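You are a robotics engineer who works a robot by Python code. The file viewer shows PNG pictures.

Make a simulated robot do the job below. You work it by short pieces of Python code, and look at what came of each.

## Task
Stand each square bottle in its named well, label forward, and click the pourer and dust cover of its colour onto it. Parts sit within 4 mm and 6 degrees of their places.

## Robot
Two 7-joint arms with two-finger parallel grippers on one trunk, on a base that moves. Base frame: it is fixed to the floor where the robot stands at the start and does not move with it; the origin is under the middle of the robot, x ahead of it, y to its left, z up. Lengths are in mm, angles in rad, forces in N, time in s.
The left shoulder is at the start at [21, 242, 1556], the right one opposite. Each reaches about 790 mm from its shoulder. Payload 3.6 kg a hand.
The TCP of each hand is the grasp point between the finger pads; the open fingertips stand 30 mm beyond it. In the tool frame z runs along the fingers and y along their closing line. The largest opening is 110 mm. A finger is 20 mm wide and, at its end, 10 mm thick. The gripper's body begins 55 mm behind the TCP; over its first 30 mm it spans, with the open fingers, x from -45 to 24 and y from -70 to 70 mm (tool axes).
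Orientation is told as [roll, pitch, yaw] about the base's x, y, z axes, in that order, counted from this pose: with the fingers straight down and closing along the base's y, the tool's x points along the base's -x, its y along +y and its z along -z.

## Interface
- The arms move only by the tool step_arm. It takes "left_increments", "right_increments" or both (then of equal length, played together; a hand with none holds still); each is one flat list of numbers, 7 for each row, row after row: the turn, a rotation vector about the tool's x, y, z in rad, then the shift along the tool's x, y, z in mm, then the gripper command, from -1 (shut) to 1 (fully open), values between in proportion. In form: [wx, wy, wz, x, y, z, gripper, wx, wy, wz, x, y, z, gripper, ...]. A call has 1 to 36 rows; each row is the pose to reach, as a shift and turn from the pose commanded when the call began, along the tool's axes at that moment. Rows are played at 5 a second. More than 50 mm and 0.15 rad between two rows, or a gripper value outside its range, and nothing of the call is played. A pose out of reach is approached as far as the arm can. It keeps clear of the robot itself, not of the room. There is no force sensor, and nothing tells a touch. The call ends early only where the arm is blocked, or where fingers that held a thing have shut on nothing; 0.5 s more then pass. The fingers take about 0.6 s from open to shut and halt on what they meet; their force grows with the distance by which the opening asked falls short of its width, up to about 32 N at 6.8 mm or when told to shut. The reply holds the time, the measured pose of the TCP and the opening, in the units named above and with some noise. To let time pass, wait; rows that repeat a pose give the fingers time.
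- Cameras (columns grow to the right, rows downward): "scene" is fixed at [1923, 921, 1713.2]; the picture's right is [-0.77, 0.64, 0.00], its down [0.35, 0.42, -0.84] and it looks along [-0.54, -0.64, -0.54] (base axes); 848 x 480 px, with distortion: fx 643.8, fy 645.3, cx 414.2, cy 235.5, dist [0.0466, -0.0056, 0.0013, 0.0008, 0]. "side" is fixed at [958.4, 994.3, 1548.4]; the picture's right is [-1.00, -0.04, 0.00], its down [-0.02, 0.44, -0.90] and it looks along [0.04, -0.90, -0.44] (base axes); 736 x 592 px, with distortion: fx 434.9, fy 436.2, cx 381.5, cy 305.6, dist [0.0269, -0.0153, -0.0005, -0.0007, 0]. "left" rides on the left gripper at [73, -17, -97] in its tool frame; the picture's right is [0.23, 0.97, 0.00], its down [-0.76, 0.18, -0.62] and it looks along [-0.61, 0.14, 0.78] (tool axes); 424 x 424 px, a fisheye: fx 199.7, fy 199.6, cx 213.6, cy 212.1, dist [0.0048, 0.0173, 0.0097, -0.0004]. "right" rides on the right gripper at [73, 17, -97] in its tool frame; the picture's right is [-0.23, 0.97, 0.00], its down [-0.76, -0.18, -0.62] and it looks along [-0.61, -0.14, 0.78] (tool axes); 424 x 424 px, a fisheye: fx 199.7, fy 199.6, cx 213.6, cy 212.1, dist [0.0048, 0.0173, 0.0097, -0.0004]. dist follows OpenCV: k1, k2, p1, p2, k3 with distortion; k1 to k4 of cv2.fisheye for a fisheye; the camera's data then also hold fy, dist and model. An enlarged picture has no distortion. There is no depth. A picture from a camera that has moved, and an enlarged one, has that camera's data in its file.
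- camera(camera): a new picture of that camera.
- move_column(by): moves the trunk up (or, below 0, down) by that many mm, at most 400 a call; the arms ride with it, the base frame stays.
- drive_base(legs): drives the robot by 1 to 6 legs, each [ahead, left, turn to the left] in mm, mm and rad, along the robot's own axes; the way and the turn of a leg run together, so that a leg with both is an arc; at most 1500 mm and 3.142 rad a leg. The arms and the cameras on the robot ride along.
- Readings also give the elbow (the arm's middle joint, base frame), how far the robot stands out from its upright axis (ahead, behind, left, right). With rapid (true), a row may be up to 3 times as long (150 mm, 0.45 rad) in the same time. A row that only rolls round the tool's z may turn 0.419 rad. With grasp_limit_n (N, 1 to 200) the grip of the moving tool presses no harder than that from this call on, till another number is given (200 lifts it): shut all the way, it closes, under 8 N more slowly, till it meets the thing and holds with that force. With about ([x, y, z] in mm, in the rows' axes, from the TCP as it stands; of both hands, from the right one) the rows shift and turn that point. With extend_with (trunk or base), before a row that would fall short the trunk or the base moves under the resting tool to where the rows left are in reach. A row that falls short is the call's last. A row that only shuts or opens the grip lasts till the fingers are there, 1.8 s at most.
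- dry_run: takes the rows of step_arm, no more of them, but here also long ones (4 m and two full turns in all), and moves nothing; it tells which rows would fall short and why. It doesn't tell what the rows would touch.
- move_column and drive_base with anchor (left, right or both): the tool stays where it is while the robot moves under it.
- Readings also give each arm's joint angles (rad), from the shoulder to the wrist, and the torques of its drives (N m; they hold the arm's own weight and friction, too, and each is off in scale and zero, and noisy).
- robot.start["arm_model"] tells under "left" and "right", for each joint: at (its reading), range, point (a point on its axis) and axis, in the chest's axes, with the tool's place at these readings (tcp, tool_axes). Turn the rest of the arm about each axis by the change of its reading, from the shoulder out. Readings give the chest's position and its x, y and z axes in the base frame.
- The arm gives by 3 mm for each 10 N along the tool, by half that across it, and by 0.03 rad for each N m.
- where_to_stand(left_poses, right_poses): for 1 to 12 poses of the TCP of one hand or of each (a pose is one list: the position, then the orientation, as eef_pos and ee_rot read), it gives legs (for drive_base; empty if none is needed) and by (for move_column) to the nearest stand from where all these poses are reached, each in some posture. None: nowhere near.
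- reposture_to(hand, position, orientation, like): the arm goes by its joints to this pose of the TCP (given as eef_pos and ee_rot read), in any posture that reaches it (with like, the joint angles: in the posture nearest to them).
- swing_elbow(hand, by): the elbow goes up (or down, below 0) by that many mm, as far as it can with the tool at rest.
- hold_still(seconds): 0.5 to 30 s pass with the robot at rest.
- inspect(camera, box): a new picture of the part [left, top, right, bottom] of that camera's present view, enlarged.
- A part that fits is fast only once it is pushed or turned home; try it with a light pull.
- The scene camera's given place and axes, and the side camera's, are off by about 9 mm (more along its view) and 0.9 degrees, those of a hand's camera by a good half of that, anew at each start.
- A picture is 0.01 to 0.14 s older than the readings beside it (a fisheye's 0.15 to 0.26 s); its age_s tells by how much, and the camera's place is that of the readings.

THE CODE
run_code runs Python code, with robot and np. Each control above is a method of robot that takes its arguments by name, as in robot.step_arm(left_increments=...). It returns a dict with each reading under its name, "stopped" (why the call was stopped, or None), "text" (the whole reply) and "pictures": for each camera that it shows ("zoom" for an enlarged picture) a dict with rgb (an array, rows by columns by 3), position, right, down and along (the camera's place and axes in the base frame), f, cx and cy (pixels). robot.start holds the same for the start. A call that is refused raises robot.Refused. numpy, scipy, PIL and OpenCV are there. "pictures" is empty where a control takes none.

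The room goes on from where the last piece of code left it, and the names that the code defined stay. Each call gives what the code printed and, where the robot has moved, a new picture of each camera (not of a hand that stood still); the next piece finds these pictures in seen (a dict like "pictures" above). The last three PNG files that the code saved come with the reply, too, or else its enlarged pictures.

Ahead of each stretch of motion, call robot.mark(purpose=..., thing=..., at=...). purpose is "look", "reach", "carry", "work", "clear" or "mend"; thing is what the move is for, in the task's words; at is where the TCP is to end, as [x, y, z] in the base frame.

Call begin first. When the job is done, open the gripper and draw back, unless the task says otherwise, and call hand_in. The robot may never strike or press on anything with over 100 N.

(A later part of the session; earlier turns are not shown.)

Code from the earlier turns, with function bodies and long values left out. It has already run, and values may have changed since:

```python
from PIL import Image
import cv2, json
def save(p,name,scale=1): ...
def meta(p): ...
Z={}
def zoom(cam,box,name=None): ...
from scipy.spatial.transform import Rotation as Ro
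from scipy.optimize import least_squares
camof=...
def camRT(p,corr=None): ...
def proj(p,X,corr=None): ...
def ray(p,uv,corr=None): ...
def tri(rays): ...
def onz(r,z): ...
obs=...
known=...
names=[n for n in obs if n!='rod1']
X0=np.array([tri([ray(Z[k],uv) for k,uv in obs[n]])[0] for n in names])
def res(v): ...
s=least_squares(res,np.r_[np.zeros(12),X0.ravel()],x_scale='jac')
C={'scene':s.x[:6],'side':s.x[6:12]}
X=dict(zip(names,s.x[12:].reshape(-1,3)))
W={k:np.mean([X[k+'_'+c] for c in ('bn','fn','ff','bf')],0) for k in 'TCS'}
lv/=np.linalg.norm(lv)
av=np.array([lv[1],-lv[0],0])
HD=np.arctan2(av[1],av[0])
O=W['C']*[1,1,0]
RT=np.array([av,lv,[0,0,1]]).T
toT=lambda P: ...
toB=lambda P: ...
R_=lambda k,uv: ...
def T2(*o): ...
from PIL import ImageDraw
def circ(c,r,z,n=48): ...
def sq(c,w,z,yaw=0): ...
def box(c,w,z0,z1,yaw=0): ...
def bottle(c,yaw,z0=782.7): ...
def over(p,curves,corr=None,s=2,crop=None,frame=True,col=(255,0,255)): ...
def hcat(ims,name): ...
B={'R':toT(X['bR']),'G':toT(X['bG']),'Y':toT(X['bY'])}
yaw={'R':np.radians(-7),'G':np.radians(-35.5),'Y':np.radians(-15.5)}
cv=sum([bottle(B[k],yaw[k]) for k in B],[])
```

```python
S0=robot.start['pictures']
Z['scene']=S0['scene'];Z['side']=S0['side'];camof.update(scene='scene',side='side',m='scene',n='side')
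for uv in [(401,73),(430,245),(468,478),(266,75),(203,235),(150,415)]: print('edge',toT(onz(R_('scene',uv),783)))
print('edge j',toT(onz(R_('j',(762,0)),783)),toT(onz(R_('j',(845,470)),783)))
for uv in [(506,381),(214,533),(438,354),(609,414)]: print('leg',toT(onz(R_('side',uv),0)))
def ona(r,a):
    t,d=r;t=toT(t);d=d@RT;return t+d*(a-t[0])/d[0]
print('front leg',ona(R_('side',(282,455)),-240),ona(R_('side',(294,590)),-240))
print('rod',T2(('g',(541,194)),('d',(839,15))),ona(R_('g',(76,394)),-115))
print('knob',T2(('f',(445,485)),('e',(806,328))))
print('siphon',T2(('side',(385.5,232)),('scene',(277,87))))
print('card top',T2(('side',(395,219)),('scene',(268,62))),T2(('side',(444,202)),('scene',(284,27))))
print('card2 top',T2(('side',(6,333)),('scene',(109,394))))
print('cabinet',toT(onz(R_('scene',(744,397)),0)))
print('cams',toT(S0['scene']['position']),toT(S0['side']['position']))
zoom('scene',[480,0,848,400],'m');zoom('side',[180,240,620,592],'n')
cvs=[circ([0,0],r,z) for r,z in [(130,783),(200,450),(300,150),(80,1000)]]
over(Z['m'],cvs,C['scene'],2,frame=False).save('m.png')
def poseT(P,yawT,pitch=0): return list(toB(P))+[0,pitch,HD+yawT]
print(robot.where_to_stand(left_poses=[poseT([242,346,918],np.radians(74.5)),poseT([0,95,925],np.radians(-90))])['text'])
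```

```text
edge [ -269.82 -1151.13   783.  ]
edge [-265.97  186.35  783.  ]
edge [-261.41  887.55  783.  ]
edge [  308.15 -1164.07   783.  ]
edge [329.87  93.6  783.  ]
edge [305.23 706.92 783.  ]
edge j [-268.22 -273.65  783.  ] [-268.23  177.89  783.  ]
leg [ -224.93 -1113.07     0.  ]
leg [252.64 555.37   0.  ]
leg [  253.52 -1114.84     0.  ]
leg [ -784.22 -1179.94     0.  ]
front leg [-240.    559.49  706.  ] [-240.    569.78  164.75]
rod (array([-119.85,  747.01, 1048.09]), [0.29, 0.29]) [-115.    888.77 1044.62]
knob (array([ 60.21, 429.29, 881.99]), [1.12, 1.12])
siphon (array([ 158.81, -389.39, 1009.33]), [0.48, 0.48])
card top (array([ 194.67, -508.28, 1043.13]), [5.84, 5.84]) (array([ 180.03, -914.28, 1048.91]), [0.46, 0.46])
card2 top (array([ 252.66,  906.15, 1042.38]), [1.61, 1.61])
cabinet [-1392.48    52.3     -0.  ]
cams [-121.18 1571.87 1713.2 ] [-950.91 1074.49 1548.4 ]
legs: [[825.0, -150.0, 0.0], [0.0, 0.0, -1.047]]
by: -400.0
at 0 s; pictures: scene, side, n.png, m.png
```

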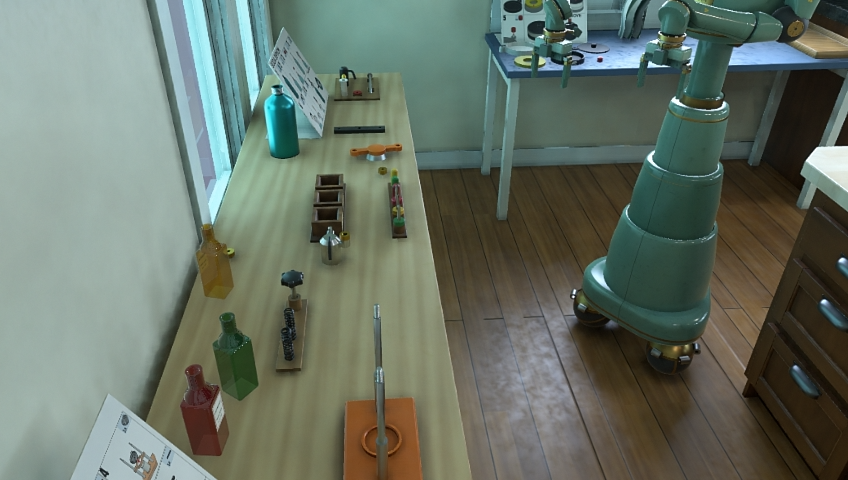

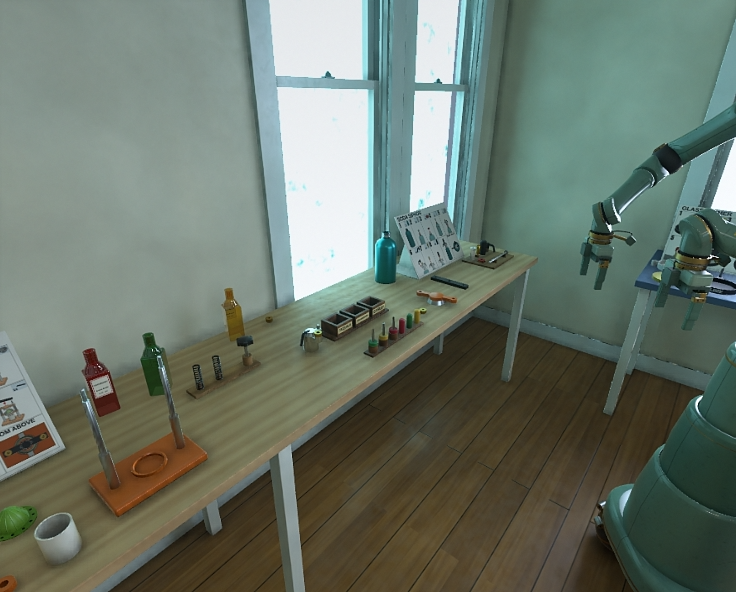

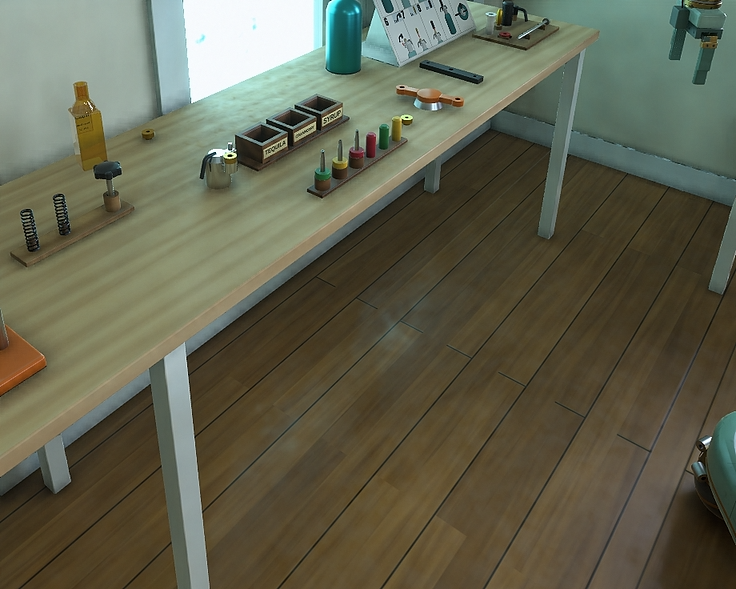

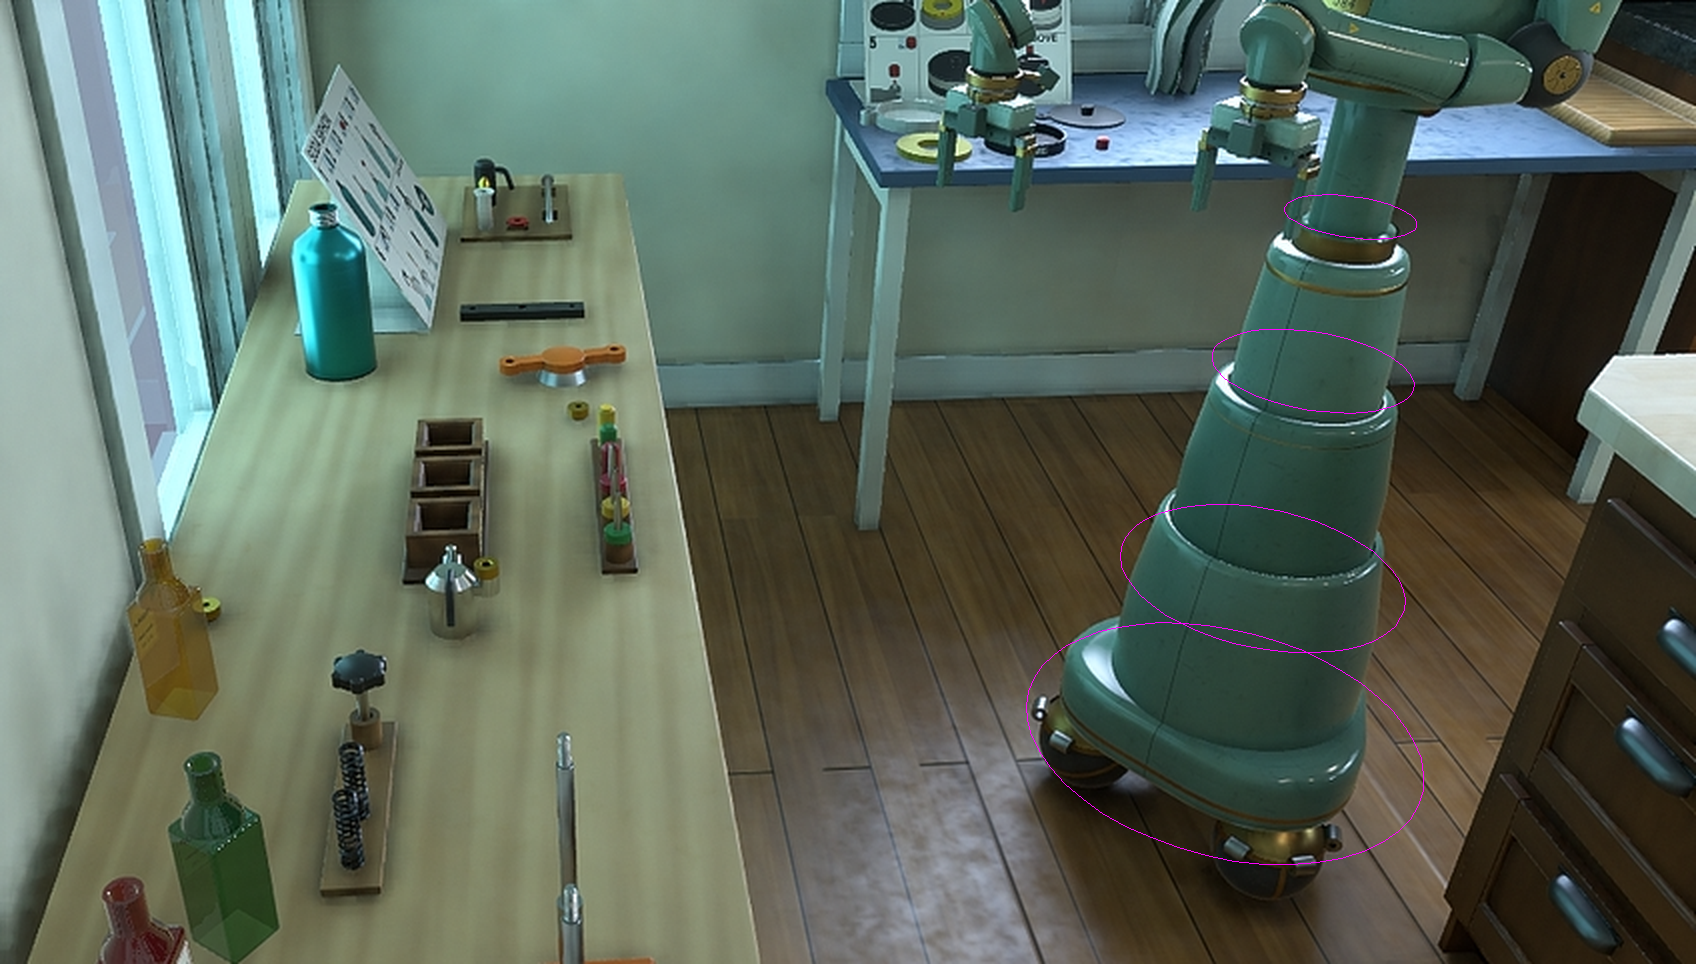

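```python
AM=robot.start['arm_model']
def fk(q,hand='left'):
    m=AM[hand];R=np.eye(3);t=np.zeros(3);pts=[]
    for i in range(7):
        p=np.array(m['point'][i]);ax=np.array(m['axis'][i]);ax/=np.linalg.norm(ax)
        pts.append(R@p+t)
        Ri=Ro.from_rotvec(ax*(q[i]-m['at'][i])).as_matrix()
        t=t+R@(p-Ri@p);R=R@Ri
    return R@np.array(m['tcp'])+t,R@np.array(m['tool_axes']).T,np.array(pts)
R0=np.diag([-1.,1,-1])
Rz=lambda a:Ro.from_euler('z',a).as_matrix()
lo,hi=np.array(AM['left']['range']).T
def ik(P,Rw,q0,w=0.5):
    def f(q):
        p,R,_=fk(q);return np.r_[p-P,200*Ro.from_matrix(R@Rw.T).as_rotvec(),w*(q-q0)]
    s=least_squares(f,np.clip(q0,lo+.031,hi-.031),bounds=(lo+.03,hi-.03));return s.x,np.linalg.norm(s.fun[:6])
q=np.array(AM['left']['at']);q[3]=0.1;p,R,pts=fk(q);print('max',np.linalg.norm(pts[5]-pts[1]))
def sim(stand,seq,q0=None):
    a,l,th,h=stand;th=np.radians(th);q=np.array(AM['left']['at']) if q0 is None else np.array(q0)
    p,R,_=fk(q);cur=np.r_[Rz(th)@p+[a,l,h],np.degrees(th+np.arctan2(-R[1,0],-R[0,0]))]
    for n,tg in seq:
        tg=np.array(tg,float);em=0
        for s_ in np.linspace(0,1,6)[1:]:
            c=cur+(tg-cur)*s_
            q,e=ik(Rz(-th)@(c[:3]-[a,l,h]),Rz(np.radians(c[3])-th)@R0,q);em=max(e,em)
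        cur=tg;pts=fk(q)[2]
        print(n,q,'err %.1f'%em,'elbow',(Rz(th)@pts[3]+[a,l,h]).round(),'d %.0f'%np.linalg.norm(pts[5]-pts[1]))
seq=[('up',[-100,400,1120,-30]),('R',[179,784,918,-7]),('Rup',[150,700,1130,-7]),('Cup',[0,0,1000,0]),('C',[0,0,925,0]),('G',[148,655,918,54.5]),('Sup',[0,-95,1130,-90]),('S',[0,-95,925,-90]),('Y',[242,346,918,74.5]),('T',[0,95,925,-90]),('pg',[-190,126,845,-90]),('cy',[-190,-130,830,-90]),('Stop',[0,-95,1090,-90])]
for st in [(-425,300,-60,1300),(-425,270,-45,1280)]:
    print(st);sim(st,seq)
print(robot.where_to_stand(left_poses=[poseT(t[:3],np.radians(t[3])) for n,t in seq[1:]])['text'])
```

```text
max 602.1322107805584
(-425, 300, -60, 1300)
up [ 1.84 -0.12  1.74  2.48 -1.48 -1.65 -1.23] err 142.8 elbow [ -61.  137. 1379.] d 250
R [ 2.57  1.6   1.52  0.82 -2.03 -1.07 -0.94] err 51.1 elbow [  52.  579. 1268.] d 574
Rup [ 2.59  0.88  1.32  1.58 -1.92 -1.2  -1.1 ] err 0.0 elbow [  62.  459. 1454.] d 463
Cup [ 1.86 -0.37  2.54  1.37 -1.79 -1.15  0.7 ] err 39.7 elbow [-145.  103. 1363.] d 501
C [ 1.68 -0.37  2.54  1.28 -1.78 -0.99  0.66] err 37.9 elbow [-142.   98. 1310.] d 516
G [ 1.36  0.96  2.24  1.53 -1.11 -1.26 -0.21] err 3.6 elbow [ 103.  406. 1248.] d 474
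Sup [ 1.96 -0.37  2.54  0.91 -1.92 -1.57 -0.27] err 24.2 elbow [-149.  110. 1392.] d 565
S [ 1.57 -0.37  2.54  0.84 -2.05 -1.06 -0.44] err 20.9 elbow [-142.   98. 1276.] d 571
Y [ 1.67  0.43  2.35  1.44 -1.6  -0.91  0.87] err 0.0 elbow [  61.  240. 1307.] d 491
T [ 1.77 -0.37  2.54  1.73 -1.43 -0.9  -1.51] err 29.9 elbow [-142.   99. 1335.] d 434
pg [ 1.39 -0.37  2.54  1.64 -1.   -1.25 -1.63] err 144.0 elbow [-146.  106. 1224.] d 452
cy [ 1.07 -0.37  2.54  0.06 -2.24 -1.22  0.13] err 134.3 elbow [-166.  140. 1136.] d 602
Stop [ 1.56 -0.15  2.54  0.06 -1.86 -2.04  0.27] err 46.1 elbow [ -77.  120. 1272.] d 602
(-425, 270, -45, 1280)
up [ 1.24 -0.37  1.15  2.48 -0.62 -2.83 -0.65] err 131.8 elbow [ -99.  161. 1193.] d 250
R [ 1.04  1.04  2.21  0.79 -1.06 -1.51 -0.82] err 34.7 elbow [  37.  548. 1196.] d 577
Rup [ 1.71  0.67  1.48  1.51 -1.06 -1.93 -0.9 ] err 0.0 elbow [  71.  421. 1314.] d 478
Cup [ 1.62 -0.37  2.54  0.57 -1.91 -1.69  1.31] err 72.3 elbow [ -99.  148. 1269.] d 592
C [ 1.47 -0.37  2.54  0.55 -2.02 -1.46  1.23] err 70.2 elbow [-102.  151. 1227.] d 593
G [ 1.56  0.69  2.15  1.48 -1.29 -1.18 -0.1 ] err 50.7 elbow [  73.  422. 1262.] d 482
Sup [ 1.67 -0.37  2.54  0.06 -1.81 -2.06  0.24] err 71.3 elbow [ -99.  148. 1286.] d 602
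S [ 1.3  -0.36  2.41  0.06 -2.05 -1.51 -0.01] err 19.4 elbow [-106.  163. 1179.] d 602
Y [ 1.57  0.1   2.19  1.27 -1.46 -1.16  1.09] err 79.2 elbow [  17.  249. 1262.] d 518
T [ 1.71 -0.37  2.54  1.35 -1.66 -1.18 -1.2 ] err 76.3 elbow [ -99.  148. 1298.] d 505
pg [ 1.35 -0.37  2.54  1.35 -1.24 -1.34 -1.47] err 181.7 elbow [-108.  157. 1192.] d 504
cy [ 1.05 -0.37  2.54  0.06 -1.91 -1.25 -0.29] err 142.0 elbow [-135.  184. 1113.] d 602
Stop [ 1.6  -0.37  2.54  0.06 -1.88 -1.97  0.19] err 99.0 elbow [ -99.  148. 1264.] d 602
legs: None
by: None
at 0 s; pictures: scene, side
```

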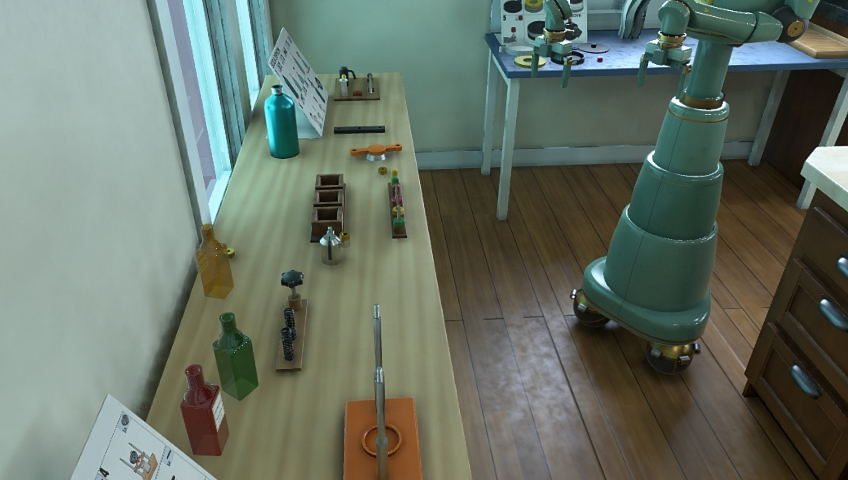

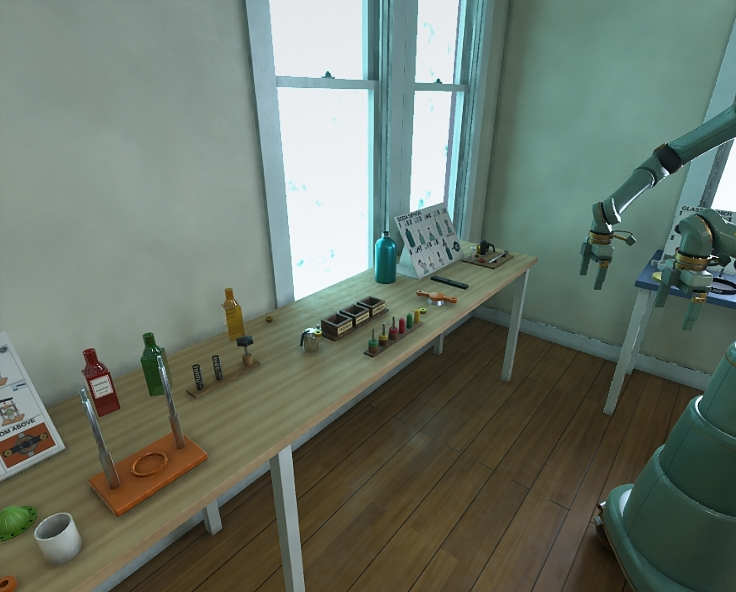

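```python
for uv in [(228,345),(320,276),(10,497),(480,135)]: print('baseboard',toT(onz(R_('n',uv),0)))
for k,uv in [('e',(247,481)),('e',(305,285)),('d',(303,0)),('d',(188,342)),('f',(0,551)),('f',(735,232))]: print('back edge',toT(onz(R_(k,uv),783)))
print('wheels',onz(R_('m',(634,425)),72),onz(R_('m',(543,368)),72))
def ik(P,Rw,q0,w=0.5):
    def f(q):
        p,R,_=fk(q);return np.r_[p-P,200*Ro.from_matrix(R@Rw.T).as_rotvec(),w*(q-q0),2*np.maximum(0,lo+.3-q),2*np.maximum(0,q-hi+.3)]
    s=least_squares(f,np.clip(q0,lo+.031,hi-.031),bounds=(lo+.03,hi-.03));return s.x,np.linalg.norm(s.fun[:6])
seq=[('anch',[-297,66,1091,-65]),('v',[0,150,1080,-30]),('v',[140,400,1060,10]),('Gup',[148,655,1020,54.5]),('G',[148,655,918,54.5]),('Gup',[148,655,1040,54.5]),('v',[130,380,1060,0]),('v',[70,120,1050,-50]),('Sup',[0,-95,990,-90]),('S',[0,-95,925,-90]),('Sup',[0,-95,1020,-90]),('v',[140,400,1040,-40]),
('Rup',[179,784,1020,-7]),('R',[179,784,918,-7]),('Rup',[160,700,1030,-7]),('v',[130,380,1060,0]),('Cup',[0,0,990,0]),('C',[0,0,925,0]),('Cup',[0,0,1020,0]),('Yup',[242,346,1020,74.5]),('Y',[242,346,918,74.5]),('Tup',[0,95,1000,-90]),('T',[0,95,925,-90]),('Tup',[0,95,1020,-90]),('pg',[-190,126,845,-90]),('cy',[-190,-130,830,-90]),('Stop',[0,-95,1090,-90])]
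for st in [(-430,320,-65,1320)]:
    print(st);sim(st,seq)
```

```text
baseboard [278.85 -20.69  -0.  ]
baseboard [ 269.41 -432.96    0.  ]
baseboard [320.83 634.43   0.  ]
baseboard [  338.65 -1674.45     0.  ]
back edge [308.47 387.93 783.  ]
back edge [312.7  245.53 783.  ]
back edge [310.07 368.29 783.  ]
back edge [308.22 721.72 783.  ]
back edge [307.83 476.38 783.  ]
back edge [308.34  95.68 783.  ]
wheels [ 94.79 165.52  72.  ] [  85.49 -178.62   72.  ]
(-430, 320, -65, 1320)
anch [-0.06 -0.37 -0.67  2.26  0.77 -2.83  1.58] err 79.4 elbow [-318.  345. 1035.] d 311
v [ 0.39 -0.37  0.46  2.2   0.57 -2.83  1.04] err 78.7 elbow [-236.  238. 1057.] d 324
v [ 1.    0.1   1.49  2.1  -0.09 -2.55  0.25] err 45.8 elbow [ -40.  194. 1155.] d 350
Gup [ 0.7   0.74  2.    1.68 -0.12 -2.32  0.47] err 0.0 elbow [  60.  386. 1150.] d 445
G [ 0.5   0.61  2.15  1.49 -0.06 -2.06  0.46] err 0.0 elbow [  21.  395. 1101.] d 480
Gup [ 0.74  0.77  1.95  1.7  -0.14 -2.37  0.47] err 0.0 elbow [  67.  386. 1162.] d 440
v [ 0.99  0.03  1.47  2.14 -0.08 -2.57  0.13] err 0.0 elbow [ -58.  183. 1153.] d 341
v [ 0.79 -0.37  0.85  1.88  0.35 -2.82  0.46] err 0.0 elbow [-192.  161. 1123.] d 402
Sup [ 0.85 -0.1   0.1   0.98  0.69 -2.3   0.38] err 0.0 elbow [-123.  163. 1137.] d 557
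S [ 0.83 -0.04 -0.02  0.79  0.63 -1.98  0.26] err 0.0 elbow [-110.  172. 1131.] d 577
Sup [ 0.87 -0.12  0.11  1.04  0.78 -2.45  0.47] err 0.0 elbow [-124.  158. 1143.] d 550
v [ 0.91  0.08  1.5   2.08  0.03 -2.58 -0.54] err 0.0 elbow [ -50.  204. 1133.] d 354
Rup [ 0.    0.98  2.34  1.04  0.19 -2.28 -0.4 ] err 0.0 elbow [  35.  537. 1164.] d 549
R [-0.23  0.82  2.24  0.77  0.35 -1.92 -0.39] err 0.0 elbow [  -8.  564. 1134.] d 578
Rup [ 0.38  0.8   2.05  1.5   0.28 -2.56 -0.29] err 0.0 elbow [  43.  451. 1131.] d 478
v [ 1.03  0.02  1.49  2.14 -0.16 -2.49  0.06] err 0.0 elbow [ -57.  177. 1161.] d 341
Cup [ 0.6  -0.28  0.37  1.53  0.62 -2.65  1.86] err 4.3 elbow [-190.  197. 1086.] d 474
C [ 0.48 -0.05  0.11  1.4   0.8  -2.39  1.93] err 0.0 elbow [-143.  245. 1057.] d 497
Cup [ 0.68 -0.37  0.47  1.57  0.53 -2.72  1.81] err 0.0 elbow [-206.  175. 1106.] d 466
Yup [ 0.84  0.24  1.32  1.59  0.16 -2.5   1.82] err 0.0 elbow [ -16.  242. 1128.] d 462
Y [ 0.61  0.23  1.32  1.4   0.23 -2.19  1.81] err 0.0 elbow [ -40.  286. 1080.] d 496
Tup [ 0.44 -0.37  0.5   1.92  0.66 -2.83  0.16] err 9.3 elbow [-230.  227. 1064.] d 393
T [ 0.26 -0.15  0.31  1.78  0.83 -2.6   0.27] err 0.4 elbow [-192.  293. 1028.] d 423
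Tup [ 0.45 -0.37  0.48  1.95  0.64 -2.83  0.15] err 20.9 elbow [-229.  224. 1066.] d 386
pg [-0.15 -0.06 -0.3   1.89  0.68 -2.2   0.61] err 11.7 elbow [-234.  411. 1009.] d 399
cy [ 0.94 -0.29 -0.75  0.2   0.85 -1.32  0.4 ] err 8.0 elbow [-196.  132. 1166.] d 603
Stop [ 1.05  0.25 -0.57  1.11  1.72 -2.58  1.01] err 0.0 elbow [ -28.  179. 1190.] d 540
at 0 s; pictures: none, as the robot has not moved
```

```python
camof['o']='side';zoom('side',[100,470,260,592],'o')
def iksw(P,Rw,sw,q0):
    S=np.array(AM['left']['point'][1]);Wp=P-Rw[:,2]*190;u=Wp-S;u/=np.linalg.norm(u)
    dn=np.array([0,0,-1.])+u*u[2];dn/=np.linalg.norm(dn);out=np.cross(u,dn)
    e=np.cos(sw)*dn+np.sin(sw)*out;n=np.cross(u,e)
    def f(q):
        p,R,pts=fk(q);v=pts[3]-S;return np.r_[p-P,200*Ro.from_matrix(R@Rw.T).as_rotvec(),100*np.arctan2(v@n,v@e)]
    s=least_squares(f,q0,max_nfev=40);return s.x,np.linalg.norm(s.fun)
def sim2(stand,seq,sw):
    a,l,th,h=stand;th=np.radians(th);q=np.array([.5,.5,-.5,1.6,1.2,-2,1.])
    for n,c in seq:
        c=np.array(c,float);q,e=iksw(Rz(-th)@(c[:3]-[a,l,h]),Rz(np.radians(c[3])-th)@R0,np.radians(sw),q)
        pts=fk(q)[2];print('%5s'%n,q,'err %.1f'%e,'margin %.2f'%min((q-lo).min(),(hi-q).min()),(Rz(th)@pts[3]+[a,l,h]).round(),'d %.0f'%np.linalg.norm(pts[5]-pts[1]))
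sim2((-420,320,-70,1360),seq[:-3],45)
```

```text
anch [ 0.78  0.22 -1.11  2.12  2.52 -3.14  3.19] err 2.4 margin -0.28 [ -67.  185. 1150.] d 346
    v [ 0.11  0.76 -0.06  2.25  2.5  -3.14  2.84] err 2.9 margin -0.28 [  34.  407. 1138.] d 312
    v [-0.57  0.5   1.06  2.12  2.73 -3.45  2.8 ] err 0.0 margin -0.59 [ -67.  565. 1133.] d 344
  Gup [-0.73  0.33  1.58  1.62  1.65 -2.36  1.74] err 0.0 margin 0.42 [-131.  608. 1148.] d 455
    G [-0.63  0.3   1.46  1.39  1.29 -1.95  1.39] err 0.0 margin 0.52 [-132.  582. 1124.] d 498
  Gup [-0.76  0.34  1.61  1.66  1.75 -2.45  1.83] err 0.0 margin 0.39 [-128.  614. 1155.] d 449
    v [-0.55  0.51  1.    2.16  2.16 -2.87  2.13] err 0.0 margin -0.00 [ -63.  559. 1131.] d 335
    v [ 0.19  0.74 -0.04  1.94  1.94 -2.65  1.76] err 0.0 margin 0.21 [  36.  389. 1139.] d 387
  Sup [ 0.85  0.37 -0.7   1.08  1.41 -2.02  0.69] err 0.0 margin 0.77 [ -14.  194. 1180.] d 545
    S [ 0.82  0.3  -0.73  0.86  1.24 -1.76  0.49] err 0.0 margin 0.70 [ -35.  187. 1169.] d 570
  Sup [ 0.87  0.39 -0.69  1.15  1.49 -2.14  0.78] err 0.0 margin 0.73 [  -7.  194. 1188.] d 536
    v [-0.57  0.47  1.03  2.09  1.94 -2.68  1.16] err 0.0 margin 0.18 [ -76.  563. 1127.] d 351
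  Rup [-0.87  0.59  1.76  0.94  1.43 -2.03  0.07] err 0.0 margin 0.28 [ -66.  630. 1207.] d 562
    R [-0.75  0.71  1.65  0.47  1.19 -1.57 -0.31] err 0.0 margin 0.40 [ -26.  603. 1202.] d 597
  Rup [-0.78  0.4   1.66  1.45  1.62 -2.31  0.51] err 0.0 margin 0.37 [-113.  620. 1167.] d 489
    v [-0.55  0.51  1.    2.16  2.7  -3.42  2.67] err 0.0 margin -0.55 [ -63.  559. 1131.] d 335
  Cup [ 0.53  0.56 -0.53  1.58  3.07 -4.04  4.02] err 0.0 margin -1.18 [  13.  286. 1139.] d 463
    C [ 0.48  0.51 -0.56  1.43  3.15 -4.3   4.11] err 0.0 margin -1.44 [  -4.  289. 1124.] d 492
  Cup [ 0.57  0.58 -0.52  1.64  3.02 -3.91  3.96] err 0.0 margin -1.05 [  20.  282. 1147.] d 453
  Yup [ 2.82  2.4  -2.33  1.63  3.03 -3.92  4.23] err 0.0 margin -1.23 [   9.  507. 1148.] d 455
    Y [ 2.89  2.5  -2.47  1.39  3.16 -4.33  4.39] err 0.0 margin -1.47 [  -9.  489. 1123.] d 498
  Tup [ 3.34  2.48 -3.42  1.96  2.94 -3.86  2.34] err 0.0 margin -1.00 [  15.  375. 1120.] d 384
    T [ 3.27  2.54 -3.47  1.78  3.05 -4.2   2.47] err 0.0 margin -1.33 [  -5.  384. 1104.] d 422
  Tup [ 3.37  2.46 -3.41  1.99  2.9  -3.75  2.28] err 0.0 margin -0.89 [  21.  371. 1125.] d 375
at 0 s; pictures: o.png
```

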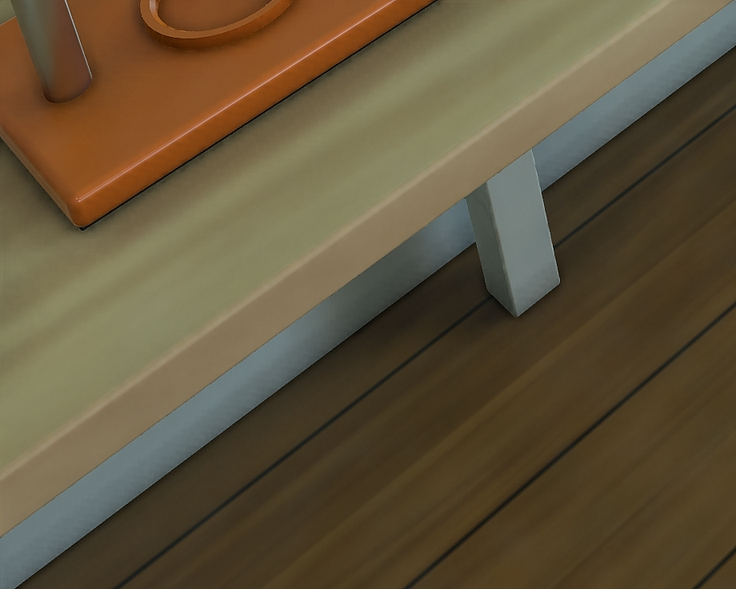

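```python
for uv in [(14,588),(470,247),(735,44),(516,317),(560,284),(487,291)]: print('baseboard',toT(onz(R_('o',uv),0)))
Ry=lambda a:Ro.from_euler('y',a).as_matrix()
def RtoolT(yaw,tilt=0): return Rz(np.radians(yaw))@Ry(-np.radians(tilt))@R0
def sim3(stand,seq,sw):
    a,l,th,h=stand;th=np.radians(th);q=np.array([.5,.5,-.5,1.6,1.2,-2,1.])
    for n,c in seq:
        c=np.array(c,float);q[4]=1.2;q[5]=-2
        q,e=iksw(Rz(-th)@(c[:3]-[a,l,h]),Rz(-th)@RtoolT(*c[3:]),np.radians(sw),q)
        pts=fk(q)[2];print('%5s'%n,q,'err %.1f'%e,'margin %.2f'%min((q-lo).min(),(hi-q).min()),(Rz(th)@pts[3]+[a,l,h]).round(),'d %.0f'%np.linalg.norm(pts[5]-pts[1]))
sim3((-415,350,-70,1420),seq[:-3]+[('Rt',[179,784,918,-7,15]),('Ct',[0,0,925,0,15])],30)
```

```text
baseboard [339.92 921.42   0.  ]
baseboard [337.52 551.8    0.  ]
baseboard [340.5  266.76   0.  ]
baseboard [247.15 565.51   0.  ]
baseboard [245.45 524.5    0.  ]
baseboard [287.85 566.79   0.  ]
 anch [ 0.53  0.1  -0.96  1.92  2.23 -3.23  2.92] err 0.0 margin -0.37 [-114.  254. 1159.] d 393
    v [ 0.09  0.47 -0.04  2.08  2.13 -3.14  2.57] err 1.1 margin -0.28 [ -29.  411. 1146.] d 354
    v [-0.34  0.32  0.96  2.04  1.74 -2.79  1.96] err 0.0 margin 0.08 [ -95.  531. 1142.] d 364
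  Gup [-0.47  0.26  1.59  1.61  1.34 -2.34  1.58] err 0.0 margin 0.53 [-125.  576. 1158.] d 459
    G [-0.4   0.25  1.52  1.3   0.99 -1.85  1.22] err 0.0 margin 0.65 [-121.  556. 1147.] d 513
  Gup [-0.48  0.27  1.61  1.65  1.44 -2.44  1.67] err 0.0 margin 0.42 [-123.  581. 1161.] d 450
    v [-0.33  0.32  0.89  2.07  1.76 -2.8   1.88] err 0.0 margin 0.06 [ -94.  527. 1141.] d 356
    v [ 0.21  0.48  0.01  1.76  1.54 -2.55  1.46] err 0.0 margin 0.31 [ -15.  384. 1156.] d 427
  Sup [ 0.91  0.13 -0.51  0.58  1.   -1.7   0.33] err 0.0 margin 0.53 [ -66.  178. 1249.] d 592
    S [ 0.99  0.07 -0.91  0.21  1.22 -1.27  0.11] err 13.9 margin 0.17 [ -88.  160. 1263.] d 603
  Sup [ 0.89  0.17 -0.5   0.75  1.08 -1.87  0.44] err 0.0 margin 0.57 [ -57.  187. 1244.] d 580
    v [-0.34  0.29  0.94  2.    2.56 -3.67  1.91] err 0.0 margin -0.81 [-103.  529. 1139.] d 373
  Rup [-0.62  0.54  1.81  0.98  1.14 -2.   -0.01] err 0.0 margin 0.53 [ -60.  621. 1218.] d 557
    R [-0.59  0.79  1.77  0.19  0.87 -1.31 -0.5 ] err 0.2 margin 0.16 [   6.  606. 1258.] d 603
  Rup [-0.51  0.34  1.68  1.45  1.33 -2.29  0.38] err 0.0 margin 0.57 [-105.  593. 1174.] d 488
    v [-0.33  0.32  0.89  2.07  1.76 -2.8   1.88] err 0.0 margin 0.06 [ -94.  527. 1141.] d 356
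  Cup [ 0.51  0.33 -0.38  1.31  1.17 -2.08  2.19] err 0.0 margin 0.73 [ -39.  287. 1172.] d 512
    C [ 0.51  0.28 -0.41  1.07  0.98 -1.78  1.98] err 0.0 margin 0.68 [ -52.  280. 1168.] d 546
  Cup [ 0.52  0.35 -0.37  1.39  1.27 -2.22  2.3 ] err 0.0 margin 0.64 [ -32.  286. 1176.] d 499
  Yup [-0.1   0.56  0.76  1.51  1.31 -2.29  2.67] err 0.0 margin 0.33 [ -11.  480. 1165.] d 477
    Y [-0.04  0.51  0.68  1.19  0.98 -1.81  2.32] err 0.0 margin 0.68 [ -19.  461. 1156.] d 530
  Tup [ 0.19  0.41 -0.2   1.73  2.75 -3.98  2.2 ] err 0.0 margin -1.12 [ -40.  378. 1143.] d 433
    T [ 0.17  0.37 -0.24  1.51  1.03 -1.94  0.48] err 0.0 margin 0.77 [ -55.  378. 1136.] d 477
  Tup [ 0.21  0.42 -0.19  1.78  1.39 -2.41  0.84] err 0.0 margin 0.45 [ -35.  375. 1146.] d 423
   Rt [-0.55  0.48  1.8   0.71  1.04 -1.36 -0.5 ] err 0.0 margin 0.60 [ -72.  607. 1198.] d 583
   Ct [ 0.47  0.25 -0.5   1.15  0.72 -1.79  2.13] err 0.0 margin 0.65 [ -67.  285. 1159.] d 535
at 0 s; pictures: none, as the robot has not moved
```

```python
last=robot.start
def RofE(e): return Ro.from_euler('xyz',e).as_matrix()@R0
def state(r,show=True):
    global last
    last=r
    P=toT(r['left_eef_pos']);R=RT.T@RofE(r['left_ee_rot']);e=np.degrees(Ro.from_matrix(R@R0).as_euler('xyz'))
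    b=r['robot x, y, heading']
    if show: print('t',r['time'],'stop',r['stopped'],'| P',P,'rpy',e,'w',r['left_gripper_width'],'\n  q',np.array(r['left_joint angles']),'tau',np.array(r['left_joint torques']),'elbow',toT(r['left_elbow']).round(),'\n  base',toT([b[0],b[1],0])[:2],round(np.degrees(b[2]-HD),2),'chest z',r['chest position'][2])
    return P,R
def legto(a,l,th):
    b=last['robot x, y, heading'];d=Rz(-b[2])@(toB([a,l,0])-[b[0],b[1],0]);t=np.radians(th)+HD-b[2]
    k=1 if abs(t)<1e-6 else (t/2)/np.sin(t/2)
    v=Rz(-t/2)@d*k;return [float(v[0]),float(v[1]),float(t)]
def mark(p,thing,P): robot.mark(purpose=p,thing=thing,at=[float(x) for x in toB(P)])
mark('reach','tequila bottle',[242.4,345.8,918])
leg=legto(-755,-117,-65);print(leg)
r=robot.drive_base(legs=[leg]);state(r);print(r['stands out'])
b=r['robot x, y, heading']
if r['stopped'] is None and np.linalg.norm(toT([b[0],b[1],0])[:2]-[-755,-117])<40:
    leg=legto(-425,330,-65);print(leg)
    r=robot.drive_base(legs=[leg]);state(r);print(r['text'])
```

```text
[393.75892484639024, 308.02232209528404, -1.7513262314852323]
t 5.5 stop None | P [-628.25 -368.17 1092.5 ] rpy [  0.06   0.   -65.1 ] w 110.1 
  q [ 0.15  0.   -0.8   1.68  0.9  -2.23  1.62] tau [ 7.29 -4.59  0.47  6.59  0.01  0.07  0.14] elbow [-523. -101. 1252.] 
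  base [-765.29 -116.01] -65.21 chest z 1555.6
[400.0, 319.0, 307.0, 544.0]
[-261.320932241285, 496.42482192276714, 0.003673768514767639]
t 9.6 stop None | P [-283.87   75.84 1092.6 ] rpy [ -0.     0.06 -65.38] w 110.1 
  q [ 0.15  0.   -0.8   1.68  0.9  -2.23  1.62] tau [ 7.57 -5.42  0.09  6.13  0.03  0.03  0.12] elbow [-173.  344. 1249.] 
  base [-413.44  331.82] -65.38 chest z 1555.5
time: 9.6
left_eef_pos: [926.0, -206.2, 1092.6]
left_ee_rot: [0.0, 0.001, -1.757]
left_gripper_width: 110.1
left_joint angles: [0.148, 0.0, -0.803, 1.682, 0.904, -2.232, 1.618]
left_joint torques: [7.57, -5.42, 0.09, 6.13, 0.03, 0.03, 0.12]
left_elbow: [1171.2, -51.0, 1249.0]
right_eef_pos: [581.2, -199.7, 1042.0]
right_ee_rot: [-0.003, 0.001, -1.756]
right_gripper_width: 109.9
right_joint angles: [0.487, 0.899, -1.136, 1.576, 1.286, -1.33, 1.054]
right_joint torques: [9.91, 6.51, 4.2, 2.33, -0.02, -0.17, -0.05]
right_elbow: [480.3, 32.1, 1372.2]
trunk travel left (down, up): [-669.0, 94.0]
robot x, y, heading: [968.1, 77.6, -1.757]
stands out: [401.0, 304.0, 308.0, 543.0]
chest position: [966.9, 74.1, 1555.5]
chest axes: [[-0.1838, -0.983, -0.002], [0.983, -0.1838, -0.0006], [0.0003, -0.0021, 1.0]]
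at 10 s; pictures: scene, right, left, side
```

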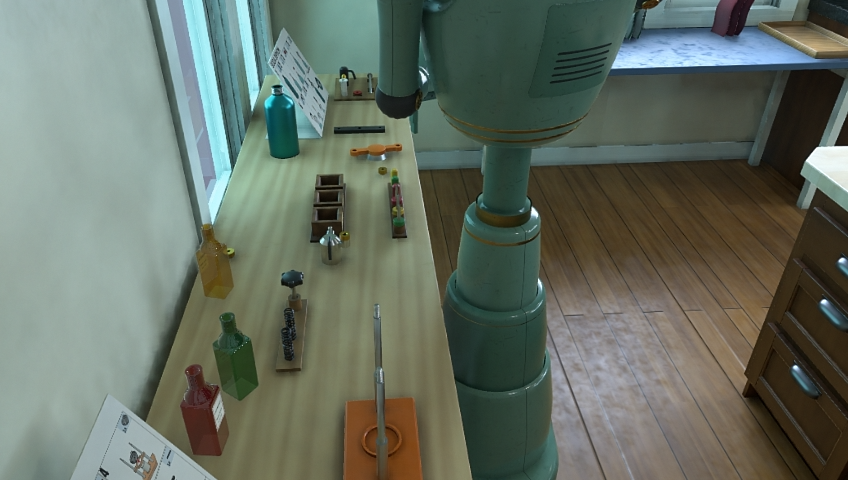

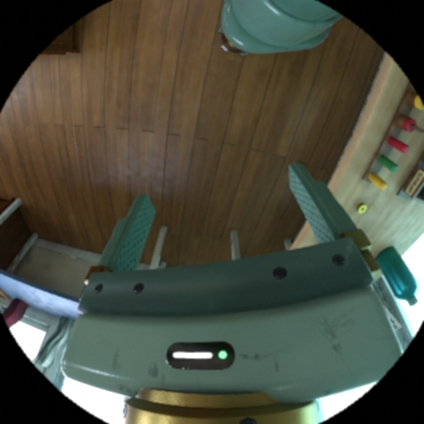

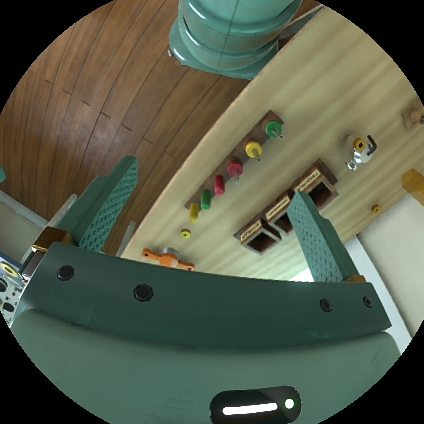

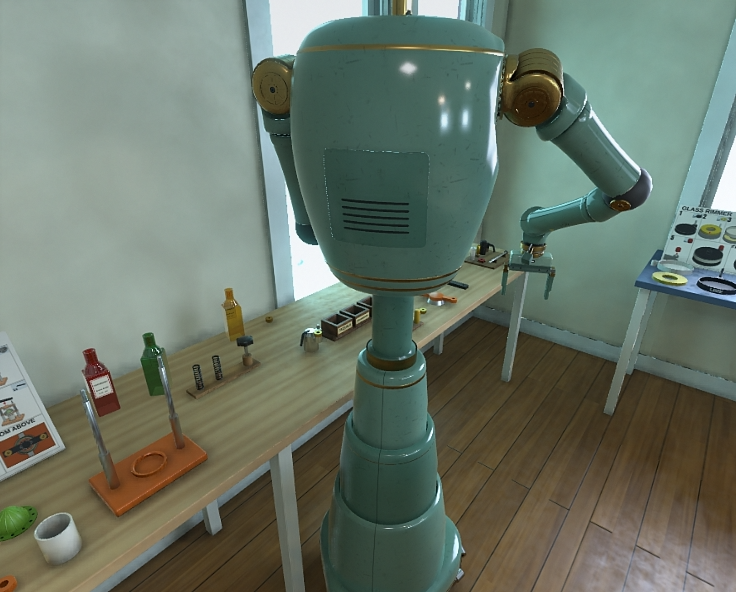

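```python
POSE={}
def hz(box,name):
    r=robot.inspect(camera='left',box=[int(b) for b in box]);p=r['pictures']['zoom'];Z[name]=p;camof[name]='left';POSE[name]=(np.array(last['left_eef_pos']),RofE(last['left_ee_rot']));return p
def zat(cam,P,size,name,corr=None):
    p=robot.camera(camera=cam)['pictures'][cam];u,v=proj(p,toB(P),C.get(cam));H,Wd=p['rgb'].shape[:2]
    w=size;h=size*H/Wd
    u=np.clip(u,w/2,Wd-w/2);v=np.clip(v,h/2,H-h/2)
    bx=[round(u-w/2),round(v-h/2),round(u+w/2),round(v+h/2)]
    if cam=='left': return hz(bx,name)
    p=robot.inspect(camera=cam,box=bx)['pictures']['zoom'];Z[name]=p;camof[name]=cam;return p
p=hz([215,105,295,185],'h1');save(p,'h1.png',2);print(meta(p),p['rgb'].shape)
p=hz([170,165,250,245],'h2');save(p,'h2.png',2)
p=hz([230,150,345,265],'h3');save(p,'h3.png',2)
Pt,Rt=POSE['h1'];Rc,tc=camRT(p);print(Rt.T@(tc-Pt),Rt.T@Rc)
print(robot.inspect(camera='left',box=[0,0,100,100]).keys())
```

```text
{'position': array([ 922.1, -131.5, 1189.7]), 'right': array([ 1.  ,  0.04, -0.  ]), 'down': array([ 0.04, -0.78,  0.62]), 'along': array([ 0.03, -0.62, -0.78]), 'f': 859.6, 'cx': 3.1, 'cy': 541.5, 'age_s': 0.2} (424, 424, 3)
[ 72.78 -17.66 -97.03] [[ 0.23 -0.76 -0.61]
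 [ 0.97  0.18  0.14]
 [ 0.   -0.62  0.78]]
dict_keys(['stopped', 'text', '1.48 times; it has an f, cx and cy of its own', 'pictures'])
at 10 s; pictures: h1.png, h2.png, h3.png
```

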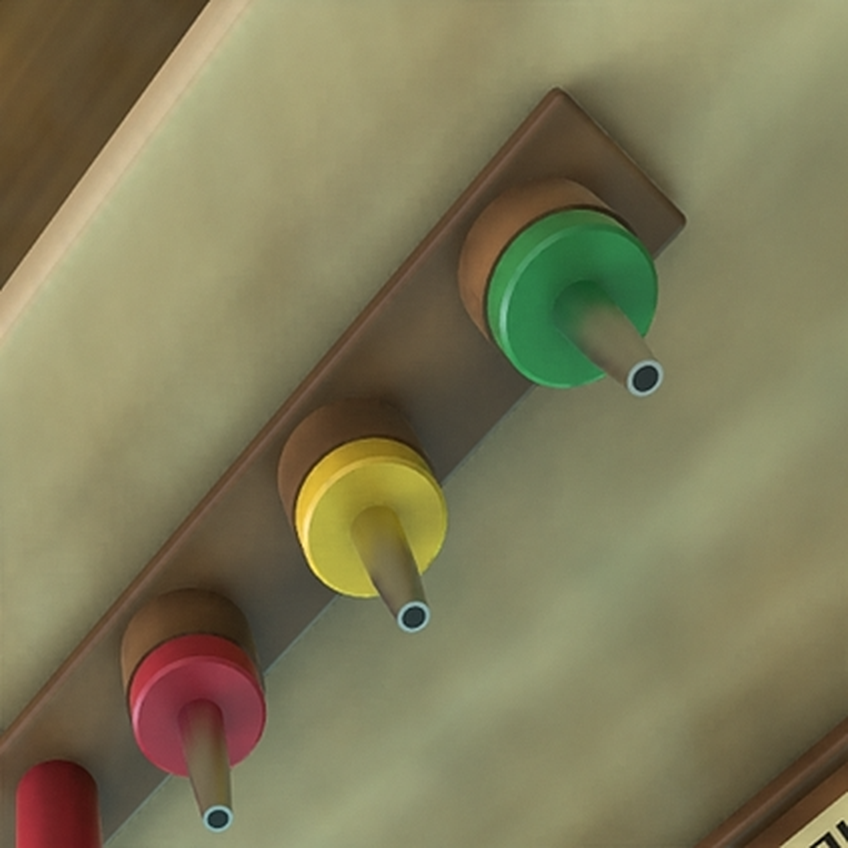

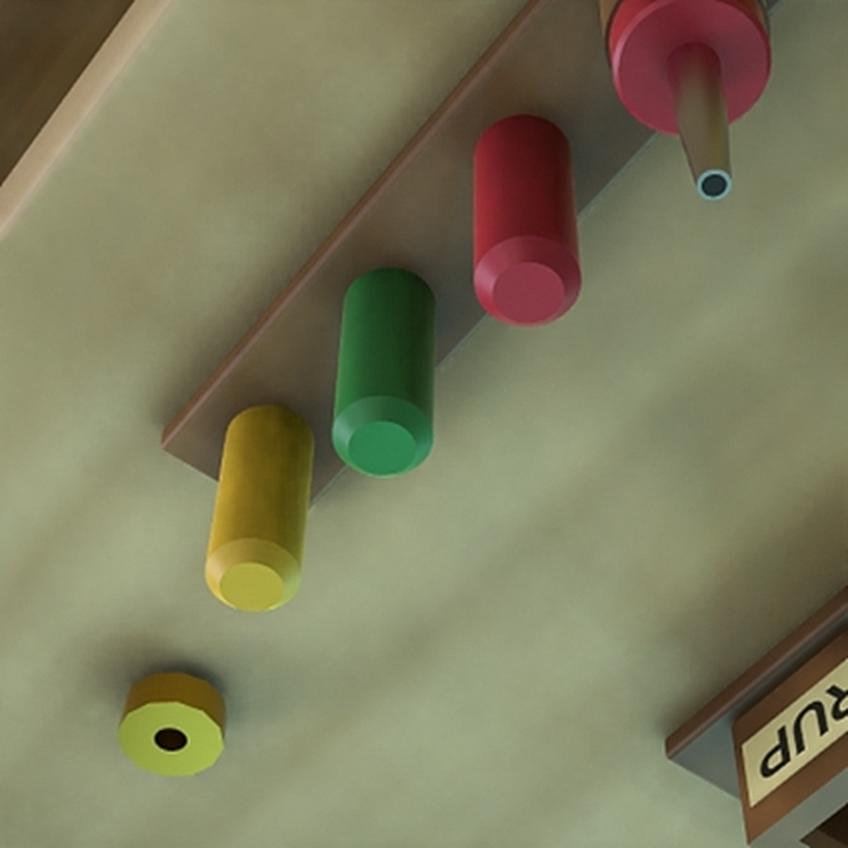

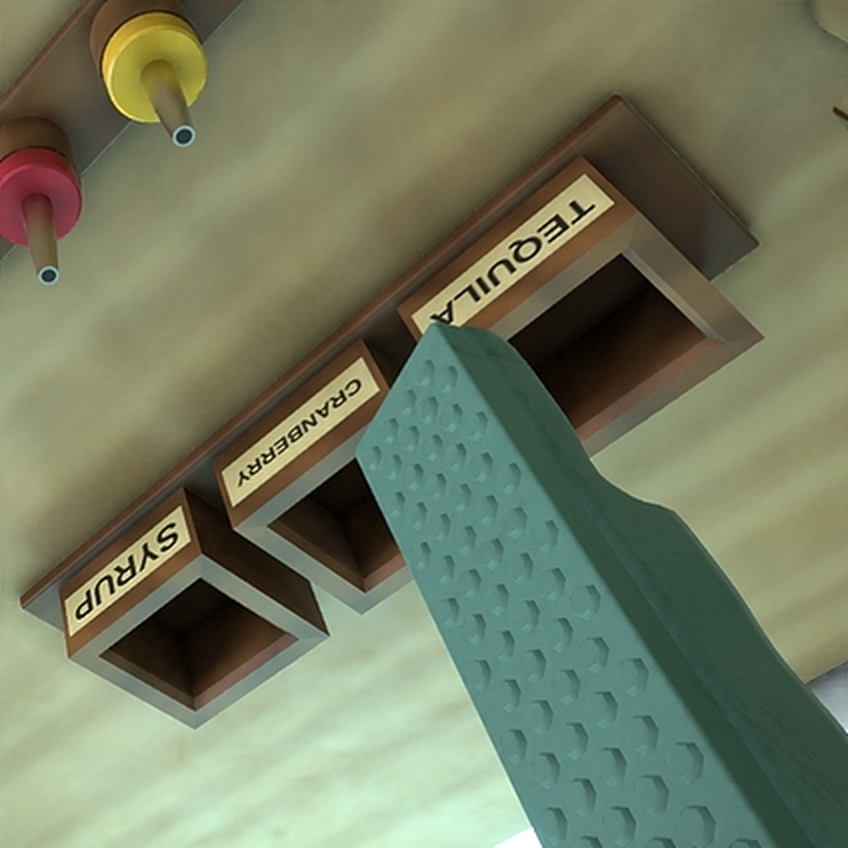

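```python
p=hz([85,135,165,215],'h4');save(p,'h4.png',2)
p=hz([268,175,338,245],'h5');save(p,'h5.png',2)
p=hz([320,125,420,225],'h6');save(p,'h6.png',2)
h=lambda u,v,s=2:((u+.5)/s-.5,(v+.5)/s-.5)
for n,k,uv in [('pg','h1',(645,377)),('py','h1',(413.5,616)),('pr','h1',(217,818)),('cr','h2',(529,292)),('cg','h2',(382,448)),('cy','h2',(252,586.5)),('nut1','h2',(171,739)),
 ('T_fn','h3',(639,211)),('T_bn','h3',(765,337)),('C_ff','h3',(233,530)),('C_bf','h3',(362,615)),('S_fn','h3',(202,553)),('S_ff','h3',(68,658)),('S_bf','h3',(196,730)),('S_bn','h3',(329,635))]:
    obs[n].append((k,h(*uv)));print(n,toT(onz(ray(Z[k],h(*uv)),X[n][2]))-toT(X[n]))
```

```text
pg [5.6  4.99 0.  ]
py [5.83 3.56 0.  ]
pr [5.87 1.51 0.  ]
cr [5.46 1.36 0.  ]
cg [ 5.49 -0.63  0.  ]
cy [ 5.81 -1.56  0.  ]
nut1 [ 5.78 -1.44  0.  ]
T_fn [9.76 7.07 0.  ]
T_bn [11.41  7.63  0.  ]
C_ff [10.09  1.94  0.  ]
C_bf [12.    3.04  0.  ]
S_fn [9.58 1.63 0.  ]
S_ff [ 9.5  -0.07  0.  ]
S_bf [12.35  1.11  0.  ]
S_bn [10.53  2.49  0.  ]
at 10 s; pictures: h4.png, h5.png, h6.png
```

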